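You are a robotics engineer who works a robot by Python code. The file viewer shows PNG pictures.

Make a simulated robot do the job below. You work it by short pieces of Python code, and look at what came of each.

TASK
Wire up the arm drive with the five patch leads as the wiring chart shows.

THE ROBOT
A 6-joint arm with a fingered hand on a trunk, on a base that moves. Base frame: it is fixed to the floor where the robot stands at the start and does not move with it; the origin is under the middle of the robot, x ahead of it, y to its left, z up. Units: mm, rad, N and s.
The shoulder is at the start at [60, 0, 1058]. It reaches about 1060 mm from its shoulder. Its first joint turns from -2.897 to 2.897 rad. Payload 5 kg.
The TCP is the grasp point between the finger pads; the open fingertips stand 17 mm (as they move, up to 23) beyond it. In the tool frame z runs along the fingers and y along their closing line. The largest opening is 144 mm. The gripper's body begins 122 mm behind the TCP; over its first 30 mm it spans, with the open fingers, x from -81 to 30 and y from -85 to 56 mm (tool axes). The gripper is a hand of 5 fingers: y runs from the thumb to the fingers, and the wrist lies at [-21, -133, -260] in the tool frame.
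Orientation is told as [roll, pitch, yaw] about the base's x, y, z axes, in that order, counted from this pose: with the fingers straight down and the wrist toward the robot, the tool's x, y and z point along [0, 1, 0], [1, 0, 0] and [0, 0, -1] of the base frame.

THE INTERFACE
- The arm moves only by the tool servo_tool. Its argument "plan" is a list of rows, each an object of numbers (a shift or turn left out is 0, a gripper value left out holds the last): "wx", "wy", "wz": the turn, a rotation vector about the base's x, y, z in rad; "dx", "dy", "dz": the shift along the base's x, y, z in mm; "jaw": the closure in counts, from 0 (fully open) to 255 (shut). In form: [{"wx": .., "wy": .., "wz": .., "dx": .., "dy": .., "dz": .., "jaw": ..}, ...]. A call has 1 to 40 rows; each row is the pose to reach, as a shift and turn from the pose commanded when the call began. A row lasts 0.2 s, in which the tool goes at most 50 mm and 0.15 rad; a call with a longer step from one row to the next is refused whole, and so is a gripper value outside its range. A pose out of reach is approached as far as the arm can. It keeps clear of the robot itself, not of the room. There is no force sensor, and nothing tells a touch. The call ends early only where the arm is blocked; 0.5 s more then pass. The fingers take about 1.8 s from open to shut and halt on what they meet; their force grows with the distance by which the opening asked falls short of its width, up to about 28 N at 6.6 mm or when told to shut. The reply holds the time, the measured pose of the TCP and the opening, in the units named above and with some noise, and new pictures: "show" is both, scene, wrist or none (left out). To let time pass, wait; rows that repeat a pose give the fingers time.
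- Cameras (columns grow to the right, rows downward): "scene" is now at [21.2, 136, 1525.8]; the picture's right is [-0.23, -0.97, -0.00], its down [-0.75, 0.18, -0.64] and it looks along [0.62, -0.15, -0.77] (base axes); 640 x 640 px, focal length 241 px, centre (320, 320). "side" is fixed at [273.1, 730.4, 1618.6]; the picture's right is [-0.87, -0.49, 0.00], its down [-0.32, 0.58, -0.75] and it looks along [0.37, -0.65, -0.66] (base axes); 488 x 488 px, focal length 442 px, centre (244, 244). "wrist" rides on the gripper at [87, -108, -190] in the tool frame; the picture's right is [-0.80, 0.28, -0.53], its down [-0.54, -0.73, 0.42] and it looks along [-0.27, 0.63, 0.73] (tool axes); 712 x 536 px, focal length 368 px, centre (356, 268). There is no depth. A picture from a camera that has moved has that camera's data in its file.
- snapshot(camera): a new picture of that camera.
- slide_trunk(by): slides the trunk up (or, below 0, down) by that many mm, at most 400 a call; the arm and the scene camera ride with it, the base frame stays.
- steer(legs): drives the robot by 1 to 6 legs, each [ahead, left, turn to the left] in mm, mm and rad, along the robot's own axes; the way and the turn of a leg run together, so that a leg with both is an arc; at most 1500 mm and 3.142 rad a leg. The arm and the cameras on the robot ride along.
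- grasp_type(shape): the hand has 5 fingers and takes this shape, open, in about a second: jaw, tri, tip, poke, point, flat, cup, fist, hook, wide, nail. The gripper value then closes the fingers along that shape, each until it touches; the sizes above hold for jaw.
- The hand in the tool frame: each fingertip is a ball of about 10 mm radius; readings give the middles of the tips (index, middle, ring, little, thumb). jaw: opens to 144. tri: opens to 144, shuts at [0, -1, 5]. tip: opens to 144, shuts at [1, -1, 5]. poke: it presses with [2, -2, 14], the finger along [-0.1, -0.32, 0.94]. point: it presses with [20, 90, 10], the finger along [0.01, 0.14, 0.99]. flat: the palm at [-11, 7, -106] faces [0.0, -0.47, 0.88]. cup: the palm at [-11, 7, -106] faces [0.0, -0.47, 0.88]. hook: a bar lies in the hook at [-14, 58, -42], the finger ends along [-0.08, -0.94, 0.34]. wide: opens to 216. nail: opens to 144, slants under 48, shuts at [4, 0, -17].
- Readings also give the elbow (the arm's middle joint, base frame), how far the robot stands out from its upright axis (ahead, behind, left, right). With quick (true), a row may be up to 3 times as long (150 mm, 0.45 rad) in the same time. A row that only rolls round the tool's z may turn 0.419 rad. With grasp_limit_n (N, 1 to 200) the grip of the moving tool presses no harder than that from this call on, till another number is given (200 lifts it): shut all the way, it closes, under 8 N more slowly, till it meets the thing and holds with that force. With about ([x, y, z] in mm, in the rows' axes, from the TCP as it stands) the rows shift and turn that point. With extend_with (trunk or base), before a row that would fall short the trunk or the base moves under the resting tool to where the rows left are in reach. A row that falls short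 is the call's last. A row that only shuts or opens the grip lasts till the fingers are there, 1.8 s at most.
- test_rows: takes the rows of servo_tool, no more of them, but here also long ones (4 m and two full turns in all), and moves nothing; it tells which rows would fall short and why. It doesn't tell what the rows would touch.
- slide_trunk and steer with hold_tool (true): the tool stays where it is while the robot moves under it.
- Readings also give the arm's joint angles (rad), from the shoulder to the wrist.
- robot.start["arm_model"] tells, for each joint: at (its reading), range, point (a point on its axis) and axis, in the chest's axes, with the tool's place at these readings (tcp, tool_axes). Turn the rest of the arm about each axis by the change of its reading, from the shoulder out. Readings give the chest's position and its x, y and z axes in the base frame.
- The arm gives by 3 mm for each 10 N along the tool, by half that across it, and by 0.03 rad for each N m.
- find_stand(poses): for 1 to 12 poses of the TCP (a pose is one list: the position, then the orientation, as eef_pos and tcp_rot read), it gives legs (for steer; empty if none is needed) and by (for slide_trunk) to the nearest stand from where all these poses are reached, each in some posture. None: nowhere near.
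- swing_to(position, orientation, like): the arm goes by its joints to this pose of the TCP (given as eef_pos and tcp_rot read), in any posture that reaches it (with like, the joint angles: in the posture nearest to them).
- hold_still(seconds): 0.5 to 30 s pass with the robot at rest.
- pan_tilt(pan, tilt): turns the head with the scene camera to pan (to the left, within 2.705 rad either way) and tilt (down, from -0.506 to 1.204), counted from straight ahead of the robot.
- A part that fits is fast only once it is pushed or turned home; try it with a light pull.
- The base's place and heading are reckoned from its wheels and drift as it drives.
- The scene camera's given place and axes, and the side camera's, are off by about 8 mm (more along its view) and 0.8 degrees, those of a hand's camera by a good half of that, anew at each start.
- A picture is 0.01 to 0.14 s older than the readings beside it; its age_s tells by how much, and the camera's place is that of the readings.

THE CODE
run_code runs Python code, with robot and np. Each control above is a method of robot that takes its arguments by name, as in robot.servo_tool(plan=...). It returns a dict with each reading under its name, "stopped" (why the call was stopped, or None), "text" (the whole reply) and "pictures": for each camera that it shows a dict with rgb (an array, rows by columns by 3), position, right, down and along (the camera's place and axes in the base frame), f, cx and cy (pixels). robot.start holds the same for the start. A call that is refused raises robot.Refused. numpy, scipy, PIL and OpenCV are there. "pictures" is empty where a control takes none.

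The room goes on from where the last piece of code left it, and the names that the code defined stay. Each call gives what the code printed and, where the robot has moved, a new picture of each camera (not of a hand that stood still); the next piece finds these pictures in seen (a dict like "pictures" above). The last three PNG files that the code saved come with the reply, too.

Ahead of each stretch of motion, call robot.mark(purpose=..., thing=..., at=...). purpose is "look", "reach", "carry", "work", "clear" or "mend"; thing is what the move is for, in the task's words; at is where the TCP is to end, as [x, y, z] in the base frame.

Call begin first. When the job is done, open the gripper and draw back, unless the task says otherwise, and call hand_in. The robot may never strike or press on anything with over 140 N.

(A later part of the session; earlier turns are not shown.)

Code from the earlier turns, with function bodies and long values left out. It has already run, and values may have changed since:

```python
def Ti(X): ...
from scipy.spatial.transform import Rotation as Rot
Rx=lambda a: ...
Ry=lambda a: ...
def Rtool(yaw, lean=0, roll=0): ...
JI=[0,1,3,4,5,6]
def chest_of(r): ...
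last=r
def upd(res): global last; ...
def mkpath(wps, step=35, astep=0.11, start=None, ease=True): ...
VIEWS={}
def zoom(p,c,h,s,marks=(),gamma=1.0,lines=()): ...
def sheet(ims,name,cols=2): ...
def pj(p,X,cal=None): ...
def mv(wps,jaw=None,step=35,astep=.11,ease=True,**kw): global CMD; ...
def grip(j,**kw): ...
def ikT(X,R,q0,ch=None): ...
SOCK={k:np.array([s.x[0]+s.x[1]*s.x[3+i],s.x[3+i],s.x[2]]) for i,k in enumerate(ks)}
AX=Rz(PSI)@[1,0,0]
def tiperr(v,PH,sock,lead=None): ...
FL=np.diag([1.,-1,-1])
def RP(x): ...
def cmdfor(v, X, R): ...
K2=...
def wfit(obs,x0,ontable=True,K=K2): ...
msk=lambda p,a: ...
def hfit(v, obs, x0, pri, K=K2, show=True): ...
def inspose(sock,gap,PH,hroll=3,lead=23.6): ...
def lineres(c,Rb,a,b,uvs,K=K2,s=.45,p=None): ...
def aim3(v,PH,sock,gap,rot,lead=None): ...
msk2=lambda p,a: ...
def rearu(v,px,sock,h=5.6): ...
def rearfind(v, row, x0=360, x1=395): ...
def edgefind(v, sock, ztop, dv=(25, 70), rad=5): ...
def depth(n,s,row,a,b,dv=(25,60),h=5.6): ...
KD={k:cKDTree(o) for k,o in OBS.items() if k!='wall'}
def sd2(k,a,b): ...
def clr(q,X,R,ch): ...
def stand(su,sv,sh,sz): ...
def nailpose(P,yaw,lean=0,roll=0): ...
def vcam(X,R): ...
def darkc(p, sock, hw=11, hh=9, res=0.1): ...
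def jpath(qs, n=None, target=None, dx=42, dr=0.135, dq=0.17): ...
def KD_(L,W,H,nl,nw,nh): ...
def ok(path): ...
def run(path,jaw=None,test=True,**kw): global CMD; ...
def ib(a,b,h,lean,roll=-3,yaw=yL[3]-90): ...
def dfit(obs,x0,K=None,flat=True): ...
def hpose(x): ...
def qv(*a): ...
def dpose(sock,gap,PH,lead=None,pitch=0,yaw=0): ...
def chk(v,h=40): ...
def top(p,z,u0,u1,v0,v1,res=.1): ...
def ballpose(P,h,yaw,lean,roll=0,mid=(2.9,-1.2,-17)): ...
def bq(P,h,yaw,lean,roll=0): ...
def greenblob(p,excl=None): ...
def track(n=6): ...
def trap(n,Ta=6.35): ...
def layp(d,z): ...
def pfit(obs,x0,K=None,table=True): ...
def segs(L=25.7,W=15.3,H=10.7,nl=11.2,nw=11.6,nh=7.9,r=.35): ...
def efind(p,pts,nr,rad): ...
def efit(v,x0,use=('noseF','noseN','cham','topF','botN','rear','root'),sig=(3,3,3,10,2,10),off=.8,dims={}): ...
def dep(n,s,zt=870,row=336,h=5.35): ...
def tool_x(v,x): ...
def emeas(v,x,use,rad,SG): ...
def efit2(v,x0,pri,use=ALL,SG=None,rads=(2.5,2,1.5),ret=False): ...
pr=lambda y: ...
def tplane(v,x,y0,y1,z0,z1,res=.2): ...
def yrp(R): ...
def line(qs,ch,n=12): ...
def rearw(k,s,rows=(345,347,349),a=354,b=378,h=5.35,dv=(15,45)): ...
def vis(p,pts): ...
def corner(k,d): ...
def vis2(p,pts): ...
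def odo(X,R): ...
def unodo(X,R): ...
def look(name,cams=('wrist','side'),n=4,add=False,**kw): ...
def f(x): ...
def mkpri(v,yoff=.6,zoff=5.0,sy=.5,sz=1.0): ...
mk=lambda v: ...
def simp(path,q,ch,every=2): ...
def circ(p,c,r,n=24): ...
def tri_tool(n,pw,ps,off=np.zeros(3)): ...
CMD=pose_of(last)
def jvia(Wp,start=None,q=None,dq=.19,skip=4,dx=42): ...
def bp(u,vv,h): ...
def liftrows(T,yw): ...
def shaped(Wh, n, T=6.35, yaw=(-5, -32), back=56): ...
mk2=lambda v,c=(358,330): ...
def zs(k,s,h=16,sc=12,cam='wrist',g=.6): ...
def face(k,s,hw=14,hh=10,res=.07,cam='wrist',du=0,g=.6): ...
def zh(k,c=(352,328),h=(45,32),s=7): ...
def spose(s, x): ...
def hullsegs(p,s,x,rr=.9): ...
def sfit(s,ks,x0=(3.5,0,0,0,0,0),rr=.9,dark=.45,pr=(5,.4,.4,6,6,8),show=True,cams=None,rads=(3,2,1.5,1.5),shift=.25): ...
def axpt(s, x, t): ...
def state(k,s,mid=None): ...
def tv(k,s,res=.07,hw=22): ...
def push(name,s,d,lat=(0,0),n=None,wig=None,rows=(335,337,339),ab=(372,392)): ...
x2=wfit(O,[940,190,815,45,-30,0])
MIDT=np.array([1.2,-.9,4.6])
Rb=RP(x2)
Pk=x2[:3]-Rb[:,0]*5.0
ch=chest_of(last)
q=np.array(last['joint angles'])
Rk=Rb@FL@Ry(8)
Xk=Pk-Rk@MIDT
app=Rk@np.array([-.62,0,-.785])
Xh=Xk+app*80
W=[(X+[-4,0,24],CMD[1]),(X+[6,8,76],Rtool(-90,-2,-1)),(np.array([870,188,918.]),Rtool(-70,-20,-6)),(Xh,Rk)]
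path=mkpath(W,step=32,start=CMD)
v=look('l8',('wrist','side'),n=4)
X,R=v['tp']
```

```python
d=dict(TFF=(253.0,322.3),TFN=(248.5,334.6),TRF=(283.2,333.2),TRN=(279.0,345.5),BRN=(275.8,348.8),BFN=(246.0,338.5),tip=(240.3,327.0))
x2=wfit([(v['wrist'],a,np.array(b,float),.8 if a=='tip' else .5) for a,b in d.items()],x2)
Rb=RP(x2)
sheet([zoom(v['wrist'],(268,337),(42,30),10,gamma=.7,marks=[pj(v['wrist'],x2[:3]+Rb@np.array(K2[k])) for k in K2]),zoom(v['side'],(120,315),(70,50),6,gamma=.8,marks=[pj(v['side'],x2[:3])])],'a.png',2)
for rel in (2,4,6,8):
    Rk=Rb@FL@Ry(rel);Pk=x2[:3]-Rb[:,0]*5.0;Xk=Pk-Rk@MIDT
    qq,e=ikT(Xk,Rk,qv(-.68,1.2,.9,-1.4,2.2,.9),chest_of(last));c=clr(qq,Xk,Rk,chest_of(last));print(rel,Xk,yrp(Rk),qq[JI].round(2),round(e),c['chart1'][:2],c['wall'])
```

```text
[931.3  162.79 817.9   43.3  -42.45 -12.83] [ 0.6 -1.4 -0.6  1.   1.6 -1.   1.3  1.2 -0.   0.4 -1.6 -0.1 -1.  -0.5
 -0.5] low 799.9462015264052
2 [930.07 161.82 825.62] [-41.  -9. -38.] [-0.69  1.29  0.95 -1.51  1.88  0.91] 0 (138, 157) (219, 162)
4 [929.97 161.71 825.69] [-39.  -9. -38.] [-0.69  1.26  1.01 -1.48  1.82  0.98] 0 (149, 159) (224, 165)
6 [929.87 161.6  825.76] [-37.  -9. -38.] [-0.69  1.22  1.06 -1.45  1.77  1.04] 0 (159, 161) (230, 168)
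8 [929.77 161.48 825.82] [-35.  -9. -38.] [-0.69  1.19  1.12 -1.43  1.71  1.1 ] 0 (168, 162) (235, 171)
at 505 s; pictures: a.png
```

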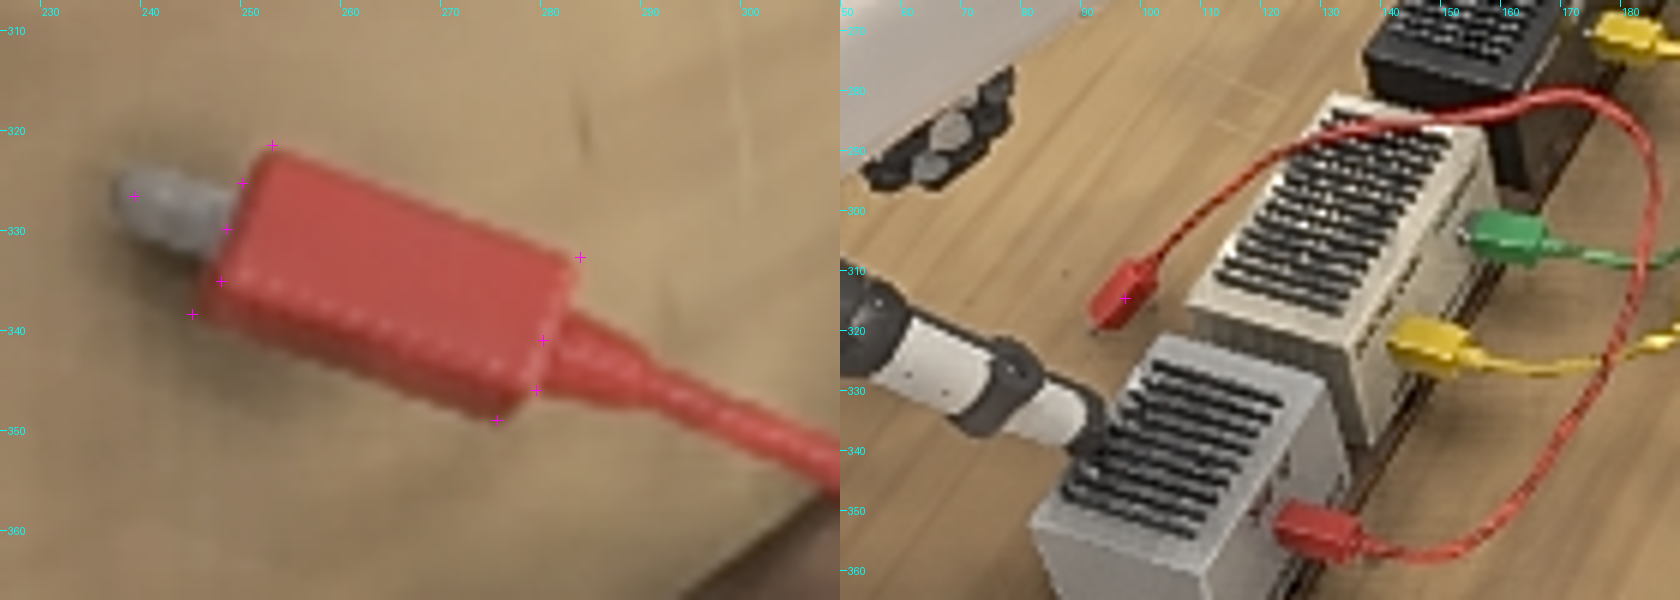

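```python
Rk=Rb@FL@Ry(4);Pk=x2[:3]-Rb[:,0]*5.0;Xk=Pk-Rk@MIDT
app=Rk@np.array([-.5,0,-.866]);print(app)
robot.mark(purpose='reach',thing='free plug of the red lead',at=list(map(float,Ti(Xk))))
W=[cmdfor(v,Xk+app*72,Rk),cmdfor(v,Xk+app*45,Rk),cmdfor(v,Xk+app*20,Rk)]
path=mkpath(W,step=11,astep=.04,start=CMD);n=len(path[1]);print(n,[p[0].round() for p in path[1]])
run(path,jaw=[min(205,45*(i+1)) for i in range(n)])
v=look('l9',('wrist','side'),n=4)
print(v['tp'][0]-(Xk+app*20))
c=pj(v['wrist'],x2[:3])
zoom(v['wrist'],c+[10,0],(55,42),12,gamma=.7,marks=[pj(v['wrist'],x2[:3]+Rb@np.array(K2[k])) for k in K2]).save('a.png')
```

```text
[-0.03  0.23  0.97]
11 [array([925., 192., 905.]), array([926., 189., 904.]), array([926., 185., 902.]), array([927., 181., 900.]), array([928., 177., 896.]), array([928., 174., 889.]), array([928., 171., 877.]), array([929., 169., 865.]), array([929., 167., 857.]), array([929., 165., 850.]), array([929., 164., 844.])]
test: every row is in reach
t 508.2 stop None X [929.1 164.7 843.9] rpy [-38.9  -9.6 -38.2] w 27.7 tips [0.1, 21.9, 4.3] [0.4, -24.0, 3.6] q [-0.691, 1.216, 0.0, 1.033, -1.484, 1.838, 0.963] chestz 1177.7
   err [-0.2  1.   0.2] [-0.17 -0.2  -0.21]
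reg d [-0.64 -0.21 -0.73] [0.01 0.06 0.02] sd [0.06 0.15 0.12] ncc 0.85 n 20877 TCP [928.7  163.48 843.5 ]
[-0.69 -2.73 -1.66]
at 508 s; pictures: scene, wrist, side, a.png
```

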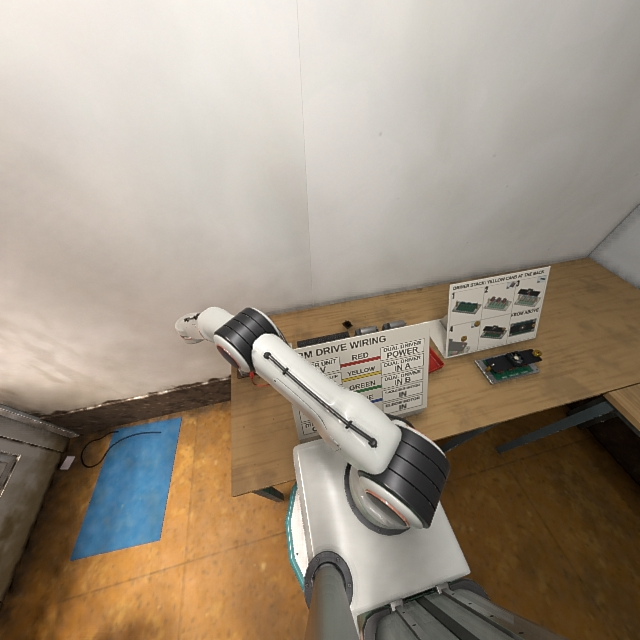

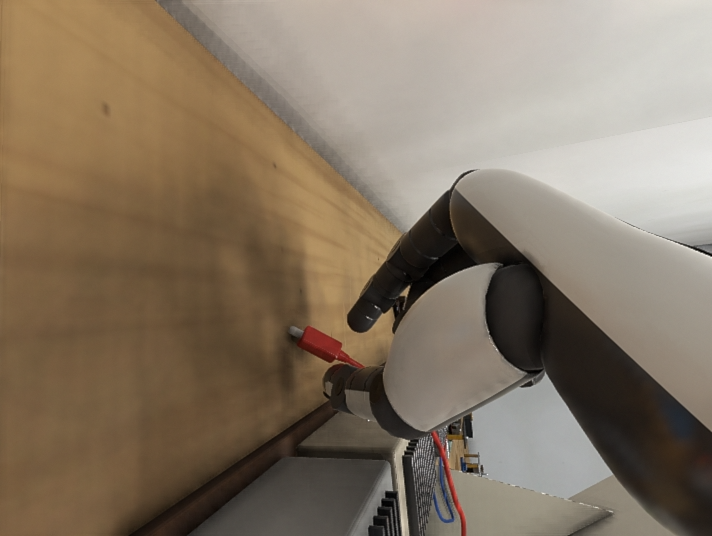

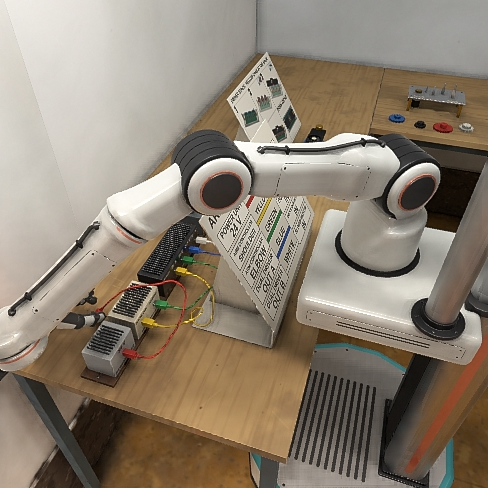

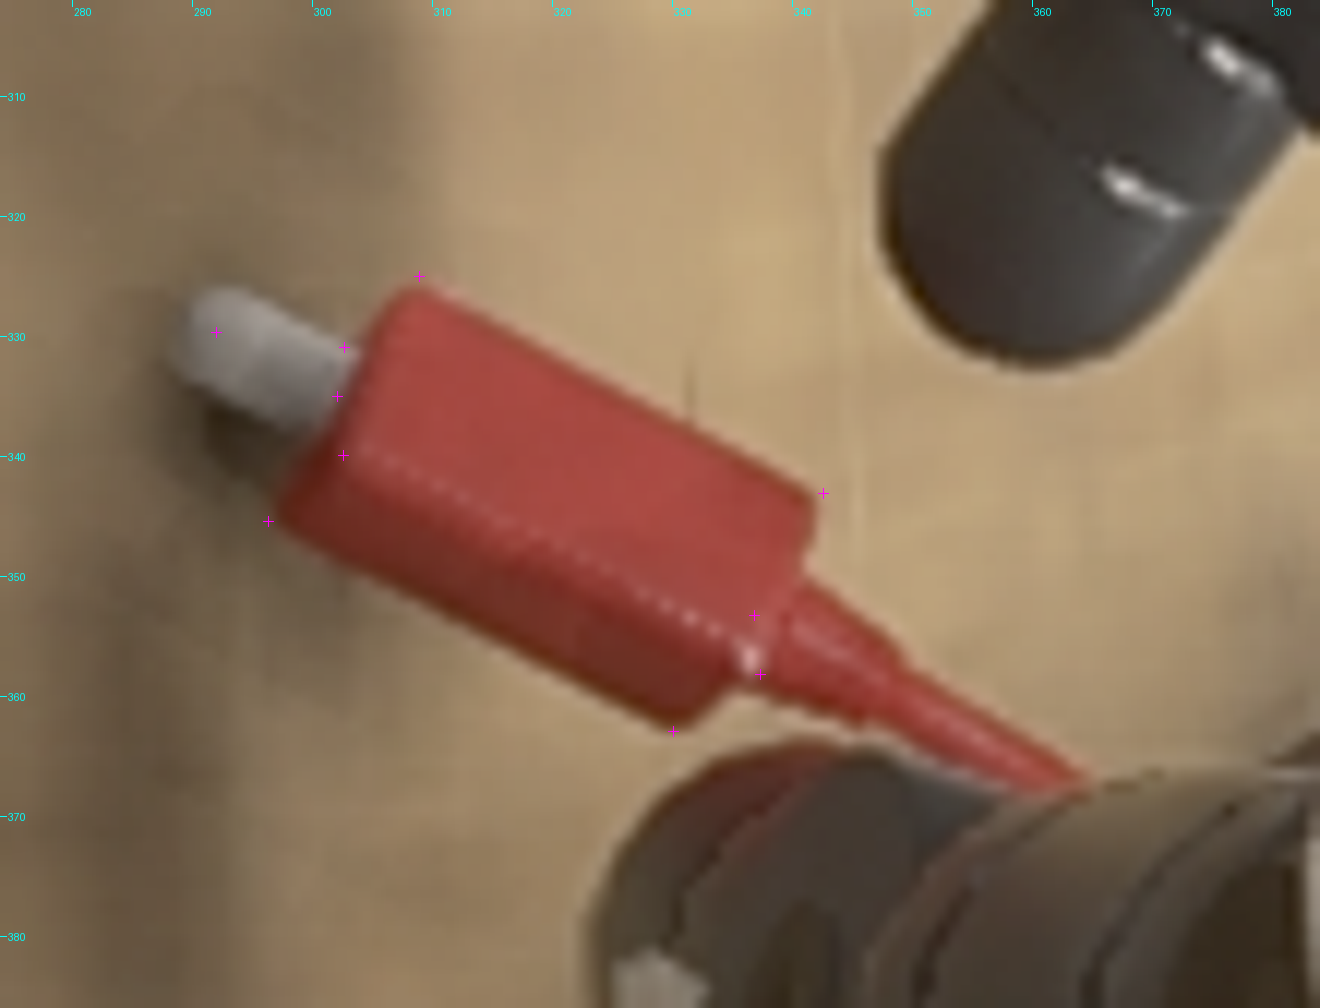

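```python
O=[(VIEWS['l8']['wrist'],a,np.array(b,float),.8 if a=='tip' else .5) for a,b in d.items()]
d9=dict(TFF=(308.6,325.8),TFN=(302.6,339.3),TRF=(342.0,343.6),TRN=(336.7,357.2),BRN=(330.3,362.6),BFN=(297.0,345.0),tip=(292.3,329.9))
O+=[(v['wrist'],a,np.array(b,float),.6 if a=='tip' else .35) for a,b in d9.items()]
x2=wfit(O,x2);Rb=RP(x2)
Rk=Rb@FL@Ry(4);Pk=x2[:3]-Rb[:,0]*5.5;Xk=Pk-Rk@MIDT;print(Xk,yrp(Rk))
Xc,Rc=cmdfor(v,Xk,Rk)
run((CMD,[(Xc+app*13,Rc),(Xc+app*6,Rc),(Xc+app*1.5,Rc),(Xc,Rc),(Xc,Rc)]),jaw=[205,205,205,207,212])
grip(255,grasp_limit_n=18)
v=look('l10',('wrist',),n=5)
print(v['tp'][0]-Xk)
zoom(v['wrist'],(345,340),(45,35),14,gamma=.7,marks=[pj(v['wrist'],x2[:3]+Rb@np.array(K2[k])) for k in K2]).save('a.png')
```

```text
[931.34 162.33 817.64  42.96 -42.64 -12.83] [ 0.6 -1.8 -0.6  0.5  1.5 -1.2  1.2  0.8 -0.   0.2 -1.5 -0.4 -0.9 -0.7
  0.8 -2.4 -0.3  1.3  1.4 -1.7  1.6  2.3 -0.7  0.8 -1.8  1.  -0.5 -0.5
 -1.6] low 799.6276102604118
[929.75 161.03 825.77] [-39.  -9. -38.]
test: every row is in reach
t 509.4 stop None X [930.7 162.7 827. ] rpy [-39.2  -9.1 -38.1] w 25.4 tips [0.1, 22.8, 6.0] [0.1, -24.0, 4.8] q [-0.688, 1.255, 0.0, 1.005, -1.475, 1.827, 0.967] chestz 1177.7
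   err [0.4 1.4 1. ] [0.12 0.03 0.  ]
t 510.9 stop None X [930.8 162.8 827.2] rpy [-39.2  -9.1 -38.1] w 9.7 tips [1.4, 13.7, 4.7] [0.0, -14.1, 4.9] q [-0.688, 1.255, 0.0, 1.005, -1.475, 1.827, 0.967] chestz 1177.7
   err [0.4 1.5 1.2] [0.12 0.03 0.  ]
reg d [-1.05  0.32 -0.57] [ 0.03  0.01 -0.05] sd [0.06 0.16 0.12] ncc 0.84 n 18683 TCP [929.57 162.38 826.77]
[-0.19  1.36  1.  ]
at 511 s; pictures: scene, wrist, side, a.png
```

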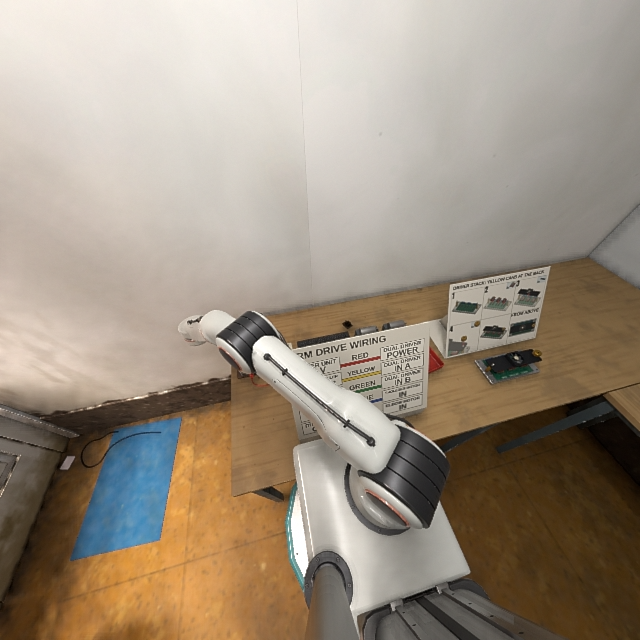

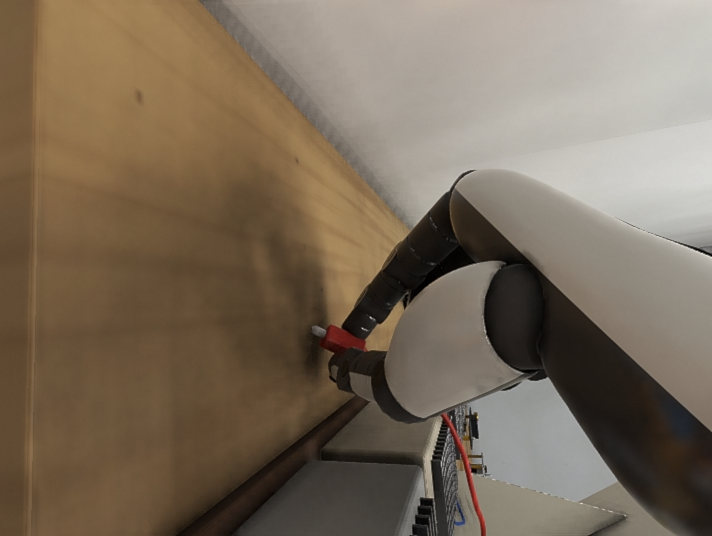

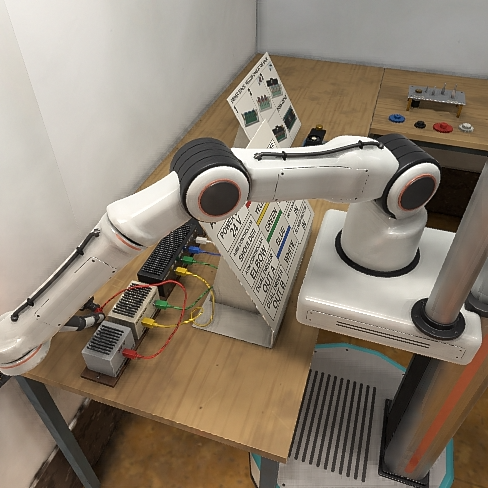

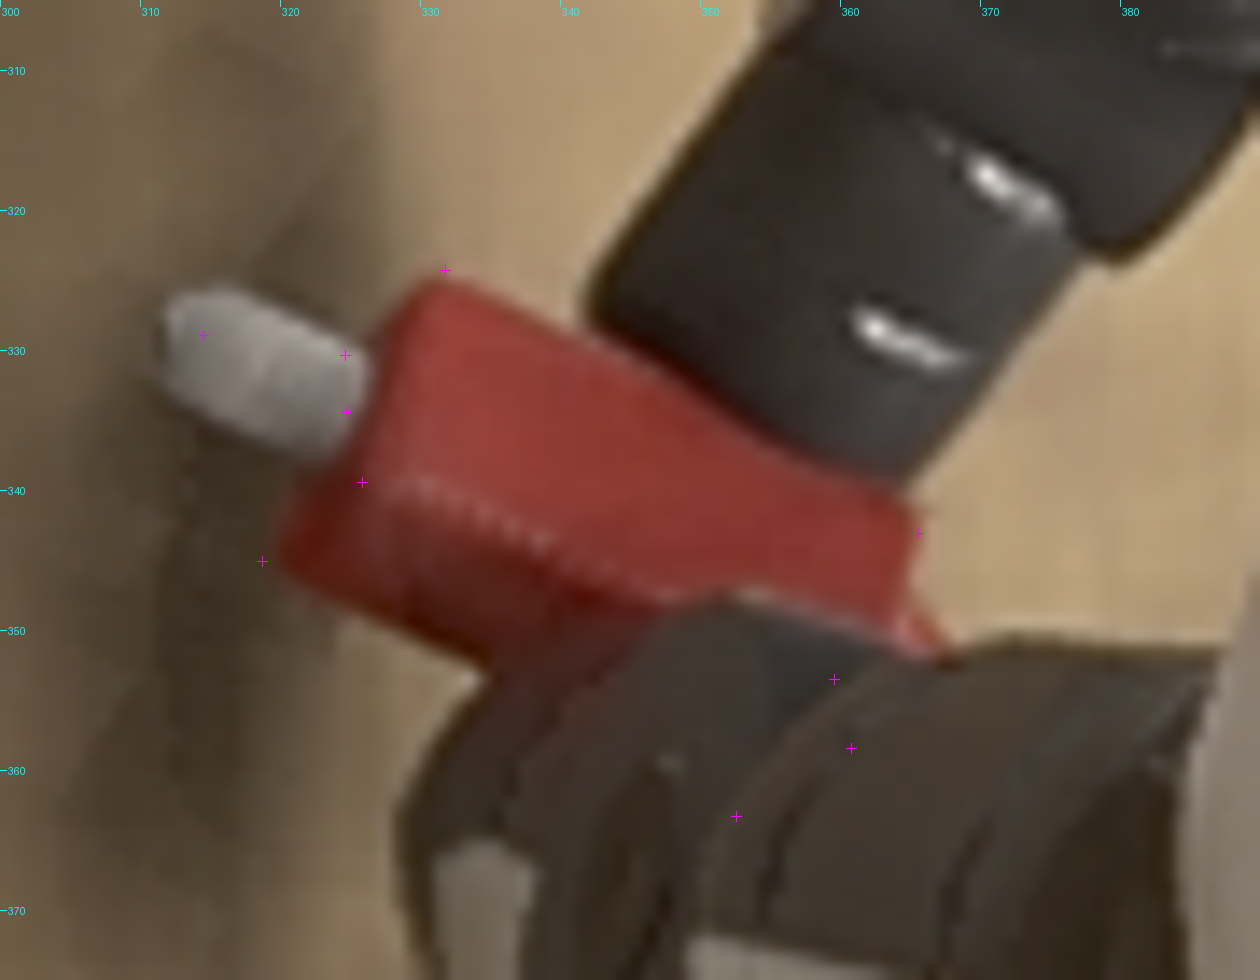

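```python
X,R=v['tp'];c0=R.T@(x2[:3]-X);print(c0,Rot.from_matrix(FL.T@R.T@Rb).as_euler('ZYX',degrees=True))
ob={'tip':np.array([315.0,329.5]),'TFF':np.array([331.6,324.9]),'TFN':np.array([326.0,338.6,.7]),'BFN':np.array([320.0,345.6]),'TRF':np.array([365.4,341.8])}
tp_=np.array(v['r']['fingertips']);m=(tp_[0]+tp_[4])/2
def priT(yoff=0.,zoff=.8,sy=.6,sz=.6,pitch=None,sp=1.5):
    tp=np.array(v['r']['fingertips']);m=(tp[0]+tp[4])/2
    def pri(x,c,Rb):
        at=c+Rb[:,0]*(m[0]-c[0])-m;return [(at[1]-yoff)/sy,(at[2]-zoff)/sz]+([] if pitch is None else [(x[4]-pitch)/sp])
    return pri
PH=hfit(v,ob,[6,0,5,0,-4,0],priT(pitch=-4),K=K2)
S_=SOCK['power'];Xp,Rp=inspose(S_,10,PH,hroll=-6);print(Xp,yrp(Rp))
ch=chest_of(last);q=np.array(last['joint angles'])
W=[(CMD[0]+app*30,CMD[1]),(np.array([912,148,905.]),Rtool(-50,-26,-8)),(np.array([845,95,935.]),Rtool(-72,-9,-7)),(Xp+[6,8,62],Rtool(-87,1,-6)),(Xp+[0,0,24],Rp)]
path=mkpath(W,step=27,astep=.085,start=CMD);q1=simp(path,q,ch,1);ok(path)
```

```text
[ 6.66 -0.03  6.49] [-0.31  4.16 -0.18]
x [ 6.5   0.11  6.19  1.22 -4.54  3.76] sd [0.3 0.3 0.5 0.9 1.2 2.6] res [-0.7  0.1  0.4 -1.5  1.1  0.8 -1.6  0.6  1.2  0.4  0.7  0.2 -0.4] 
 axis-mid [0.02 0.43 0.93] tip [27.73 -0.34  7.88]
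[768.93  36.59 847.59] [  5.  -6. -91.]
0 [930. 166. 842.] [-39.  -9. -38.] [-0.69  1.23  1.01 -1.48  1.85  0.94] 0 (156, 165, 330, 435) (649, 760, 748, 895)
1 [929. 168. 856.] [-39.  -9. -38.] [-0.7   1.2   1.02 -1.49  1.86  0.93] 0 (165, 171, 324, 430) (649, 762, 748, 895)
2 [927. 166. 870.] [-36.  -9. -40.] [-0.69  1.14  1.09 -1.45  1.82  0.99] 0 (183, 178, 311, 418) (649, 760, 740, 888)
3 [923. 161. 884.] [-33.  -8. -42.] [-0.68  1.06  1.18 -1.4   1.77  1.07] 0 (205, 188, 294, 402) (649, 757, 729, 877)
4 [917. 154. 897.] [-29.  -8. -45.] [-0.66  0.97  1.28 -1.36  1.7   1.16] 0 (228, 196, 275, 383) (649, 752, 714, 861)
5 [910. 146. 907.] [-26.  -7. -47.] [-0.65  0.9   1.37 -1.31  1.64  1.25] 0 (245, 200, 257, 365) (649, 748, 699, 845)
6 [901. 138. 915.] [-23.  -8. -52.] [-0.64  0.85  1.43 -1.29  1.63  1.33] 0 (256, 201, 241, 351) (649, 745, 687, 830)
7 [890. 129. 923.] [-19.  -8. -56.] [-0.63  0.79  1.5  -1.26  1.61  1.43] 0 (267, 201, 222, 335) (649, 743, 673, 813)
8 [877. 119. 929.] [-16.  -8. -61.] [-0.62  0.73  1.58 -1.23  1.59  1.53] 0 (277, 198, 202, 317) (649, 740, 660, 794)
9 [863. 108. 933.] [-13.  -8. -66.] [-0.62  0.68  1.66 -1.2   1.56  1.64] 0 (286, 192, 181, 297) (649, 736, 645, 774)
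10 [847.  97. 935.] [-10.  -7. -70.] [-0.61  0.62  1.74 -1.17  1.52  1.75] 0 (294, 183, 159, 276) (649, 731, 632, 752)
11 [829.  84. 933.] [ -7.  -7. -75.] [-0.61  0.57  1.83 -1.14  1.49  1.86] 0 (300, 169, 137, 252) (649, 725, 618, 731)
12 [808.  69. 928.] [ -4.  -7. -79.] [-0.61  0.53  1.92 -1.12  1.45  1.98] 0 (305, 150, 112, 226) (649, 718, 605, 709)
13 [790.  57. 921.] [ -2.  -7. -82.] [-0.6   0.5   2.   -1.1   1.4   2.09] 0 (308, 131, 92, 204) (649, 710, 594, 690)
14 [778.  48. 914.] [  0.  -6. -86.] [-0.6   0.49  2.04 -1.09  1.37  2.18] 0 (308, 117, 80, 189) (649, 704, 586, 675)
15 [773.  43. 905.] [  2.  -6. -88.] [-0.6   0.49  2.07 -1.08  1.34  2.26] 0 (308, 106, 75, 181) (649, 699, 581, 666)
16 [770.  39. 889.] [  3.  -6. -89.] [-0.6   0.52  2.09 -1.08  1.3   2.34] 0 (306, 95, 76, 178) (649, 696, 578, 660)
17 [769.  37. 872.] [  5.  -6. -91.] [-0.6   0.56  2.09 -1.09  1.26  2.43] 0 (302, 86, 81, 179) (649, 693, 575, 656)
max dq [0.01 0.09 0.   0.1  0.05 0.07 0.12]
test: every row is in reach
at 511 s; pictures: scene, wrist, side
```

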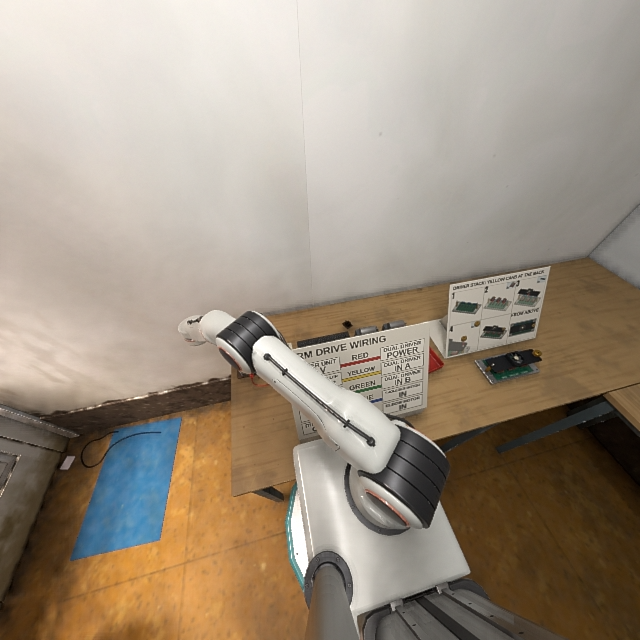

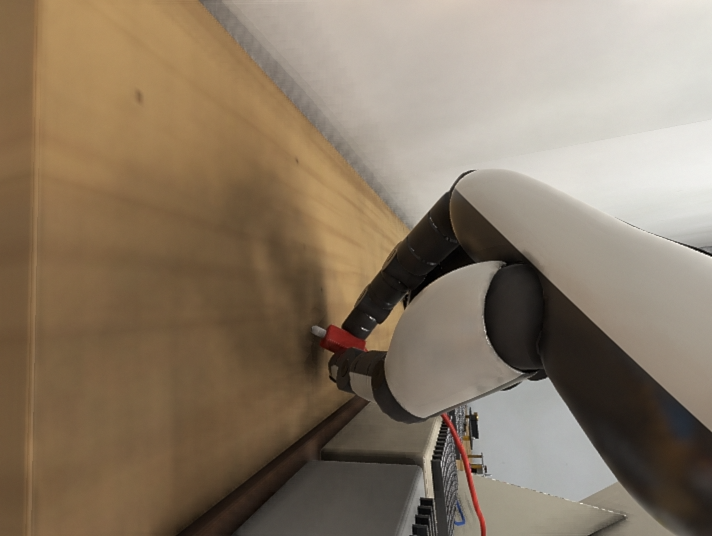

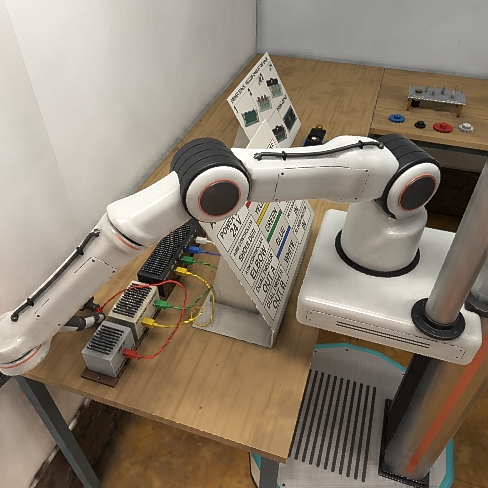

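```python
HB=np.array([[-82,y,z] for y in (-94,-60,-30,0,30,60) for z in (-184,-160,-130,-100,-70)],float)
def hclr(X,R): return round(float(KD['chart1'].query(X+HB@R.T)[0].min()))
Xp,Rp=inspose(S_,8,PH,hroll=-6)
W=[(CMD[0]+app*30,CMD[1]),(np.array([912,148,905.]),Rtool(-50,-26,-8)),(np.array([850,95,932.]),Rtool(-72,-9,-7)),(Xp+[16,8,58],Rtool(-87,0,-6)),(Xp+[1,0,28],Rp)]
path=mkpath(W,step=27,astep=.085,start=CMD);print([hclr(*p) for p in path[1]],hclr(Xp,Rp))
robot.mark(purpose='carry',thing='red lead, plug for the DRIVER POWER socket',at=list(map(float,Ti(Xp+AX*8))))
if min(hclr(*p) for p in path[1])>18:
    run(path)
    v=look('l11',('wrist','side'),n=5)
    sheet([mk2(v,(345,340)),zoom(v['side'],(180,300),70,6,gamma=.8)],'a.png',2)
```

```text
[248, 241, 231, 217, 201, 187, 173, 156, 136, 116, 96, 72, 52, 40, 33, 27, 25] 37
test: every row is in reach
t 514.8 stop None X [771.4  38.7 876.6] rpy [  4.7  -6.1 -90.8] w 9.0 tips [1.4, 13.7, 4.7] [1.0, -14.0, 3.2] q [-0.602, 0.55, 0.0, 2.084, -1.087, 1.274, 2.409] chestz 1177.5
   err [-0.6  2.1  1. ] [-0.12 -0.02 -0.09]
reg d [ 0.18  1.24 -1.14] [-0.1  -0.03 -0.03] sd [0.06 0.08 0.18] ncc 0.89 n 25593 TCP [770.9   39.02 875.37]
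at 515 s; pictures: scene, wrist, side, a.png
```

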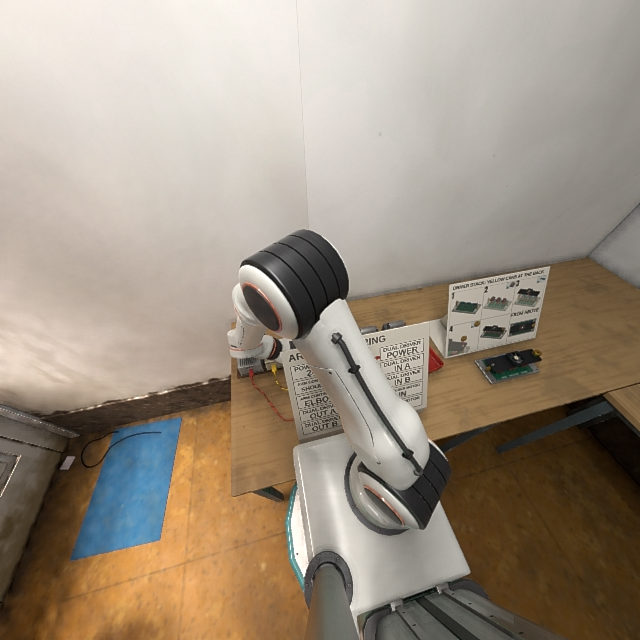

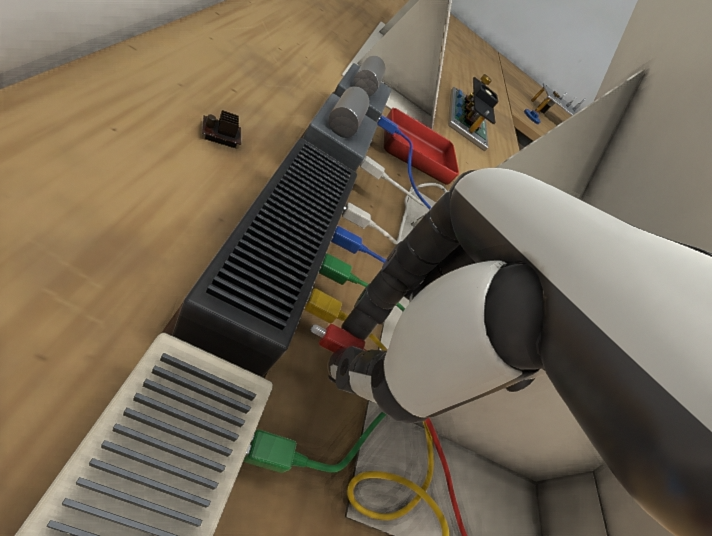

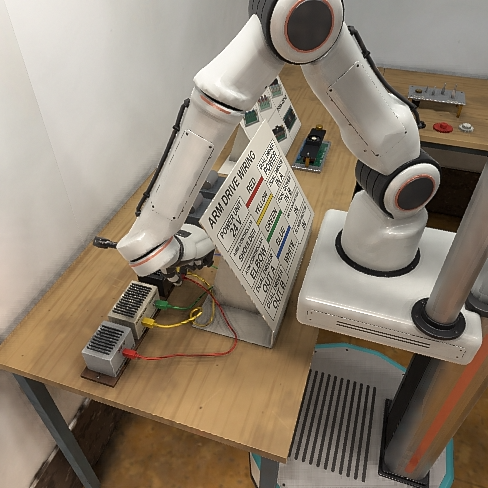

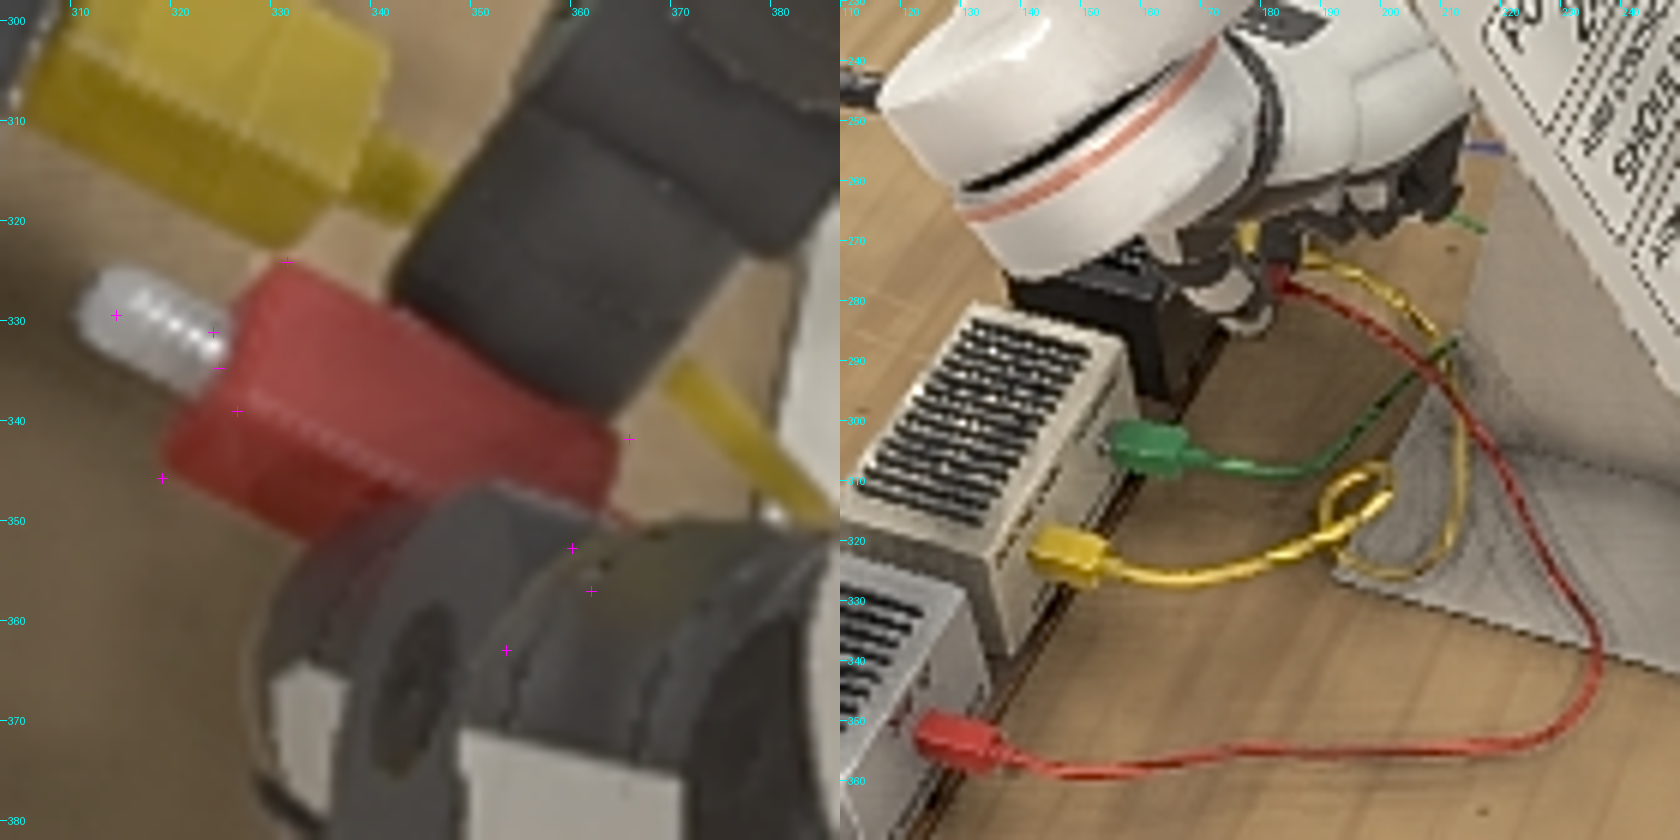

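```python
ob={'tip':np.array([314.3,329.3]),'TFF':np.array([331.0,324.2]),'TFN':np.array([326.0,337.2,.6]),'BFN':np.array([319.2,344.4]),'TRF':np.array([364.6,341.4])}
PH=hfit(v,ob,[6,0,5,0,-4,0],priT(pitch=-4),K=K2)
Xp,Rp=inspose(S_,4,PH,hroll=-6);print(Xp,yrp(Rp))
Xc,Rc=cmdfor(v,Xp,Rp)
mv([(Xc+[-3,0,10],Rc),(Xc,Rc)],step=9)
v=look('l12',('wrist',),n=5)
print(tiperr(v,PH,S_),edgefind(v,S_,868,(-40,-15)))
state('l12','power')
sheet([mk2(v,(345,340)),tv('l12','power',res=.066,hw=30)],'a.png',2)
```

```text
x [ 7.32 -0.11  5.62  0.88 -4.24  6.3 ] sd [0.3 0.3 0.5 0.8 1.2 2.4] res [-0.6 -1.3  0.4 -1.8  0.6  1.2 -1.4  2.1  1.4  0.1  0.2  0.7 -0.2] 
 axis-mid [0.02 0.14 1.21] tip [28.56 -0.44  7.19]
[774.18  36.33 847.02] [  4.  -6. -90.]
test: every row is in reach
t 516.0 stop None X [775.5  34.4 847.9] rpy [  4.4  -6.1 -90.3] w 9.0 tips [1.4, 13.7, 4.7] [1.0, -14.0, 3.2] q [-0.592, 0.621, 0.0, 2.065, -1.101, 1.222, 2.457] chestz 1177.5
   err [0.3 0.4 0.7] [-0.33  0.02 -0.17]
reg d [-0.47  1.75 -0.37] [-0.08 -0.04 -0.03] sd [0.05 0.08 0.16] ncc 0.91 n 24861 TCP [774.76  35.92 848.02]
[-3.42 -0.48  1.04] (-0.91, 0.4)
l12 index [-33.1 -14.3   3. ] thumb [-33.4  13.4   1.4] mid [-33.2  -0.5   2.2] give [-0.45  2.    0.78] [-0.43 -0.02 -0.22]
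at 516 s; pictures: scene, wrist, side, a.png
```

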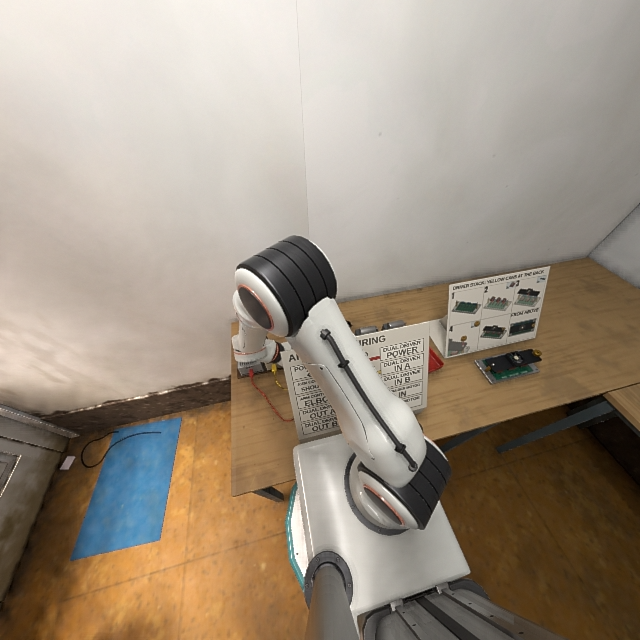

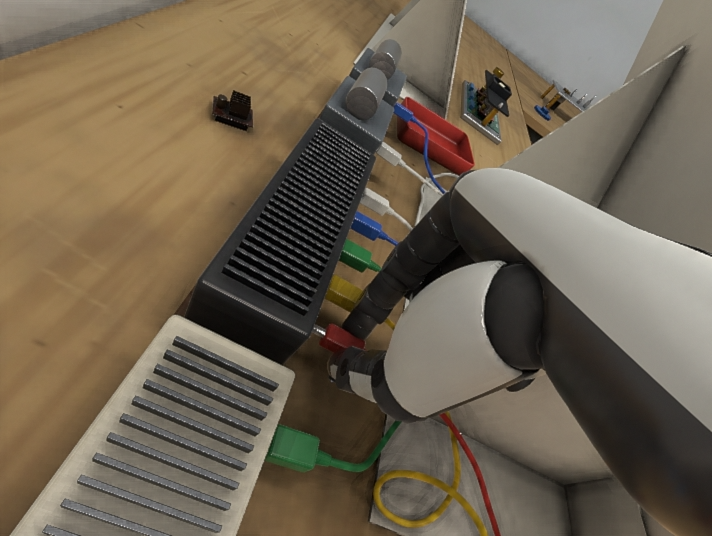

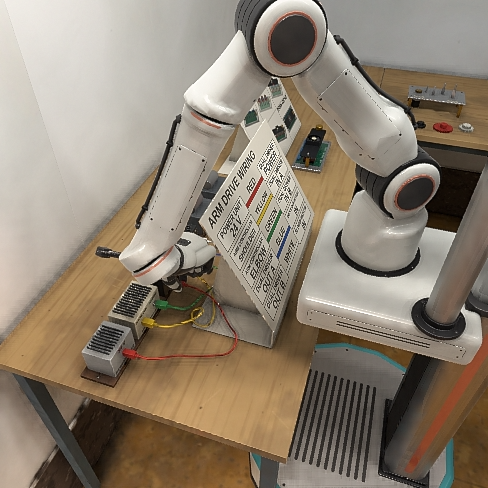

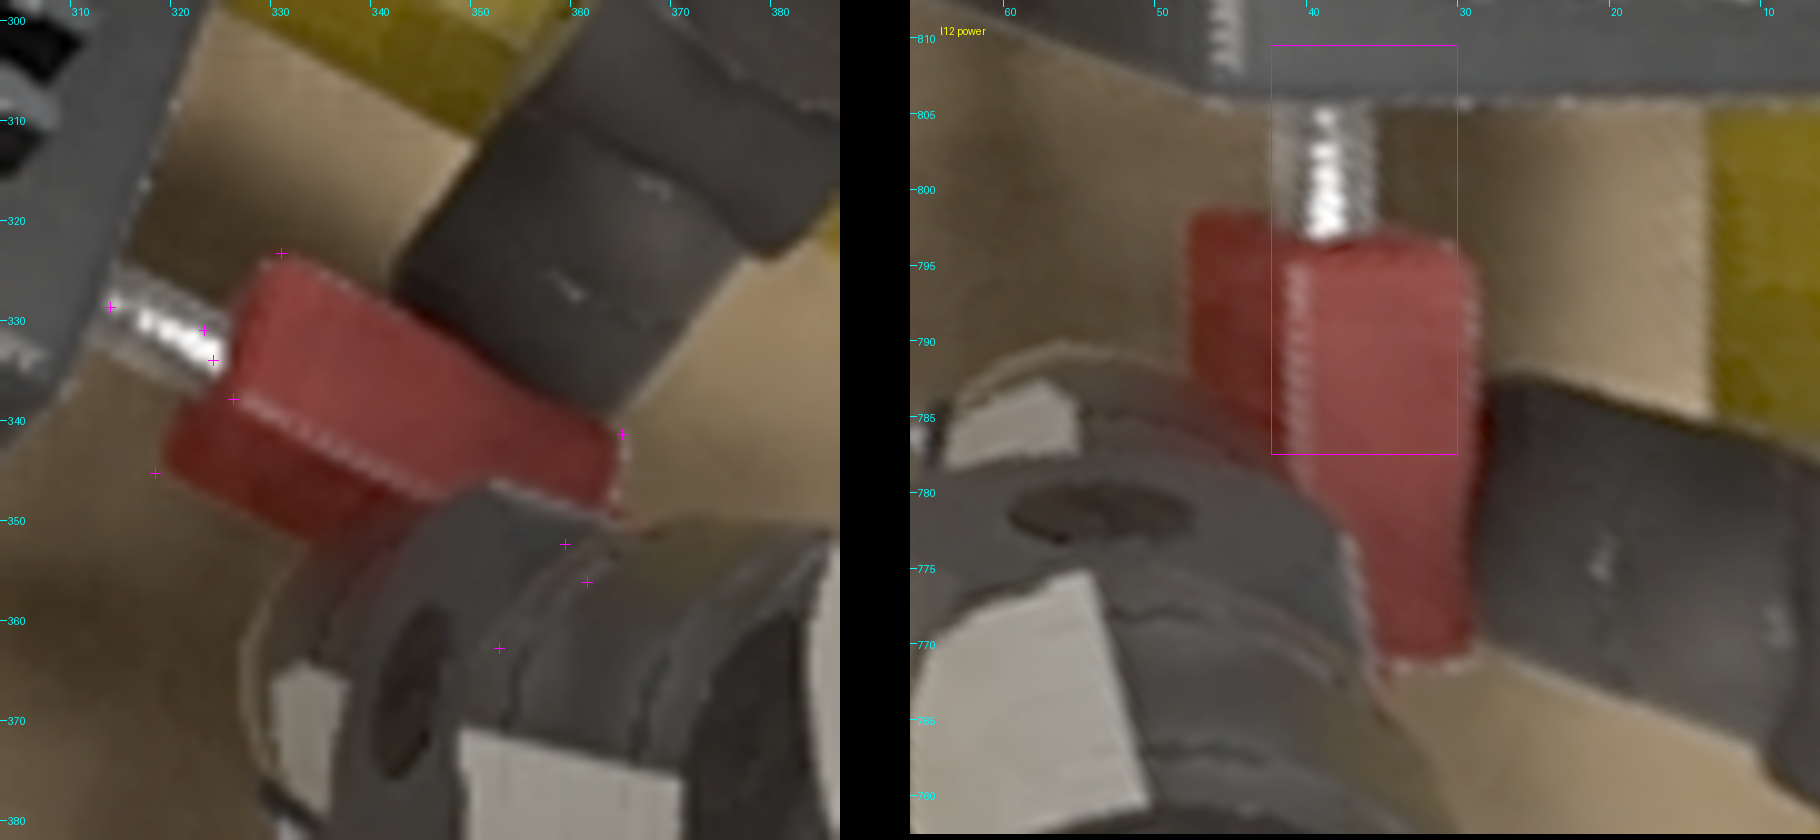

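```python
robot.mark(purpose='work',thing='red plug into the DRIVER POWER socket',at=list(map(float,Ti(Xp+AX*14))))
X,R=CMD;L_=np.array([0,.45,-.85])
run((CMD,[(X+AX*1.2+L_,R),(X+AX*2.6+L_,R),(X+AX*4.2+L_,R),(X+AX*5.6+L_,R),(X+AX*7.0+L_,R)]))
v=look('l13',('wrist',),n=5)
print(tiperr(v,PH,S_));state('l13','power')
sheet([mk2(v,(345,340)),tv('l13','power',res=.066,hw=30)],'a.png',2)
```

```text
test: every row is in reach
t 517.7 stop None X [781.3  35.2 848.7] rpy [  4.4  -6.  -90.3] w 8.9 tips [1.4, 13.7, 4.7] [-0.5, -13.5, 3.5] q [-0.585, 0.63, 0.0, 2.047, -1.103, 1.225, 2.447] chestz 1177.5
   err [-0.9  0.7  2.3] [-0.22  0.02 -0.17]
reg d [ 0.28  0.98 -1.32] [-0.14 -0.06  0.01] sd [0.05 0.08 0.16] ncc 0.9 n 25935 TCP [781.42  36.38 847.12]
[ 3.26 -0.    0.17]
l13 index [-26.4 -13.9   2. ] thumb [-28.2  13.3   0.2] mid [-27.3  -0.3   1.1] give [-0.78  1.94  0.73] [-0.4  -0.08 -0.19]
at 518 s; pictures: scene, wrist, side, a.png
```

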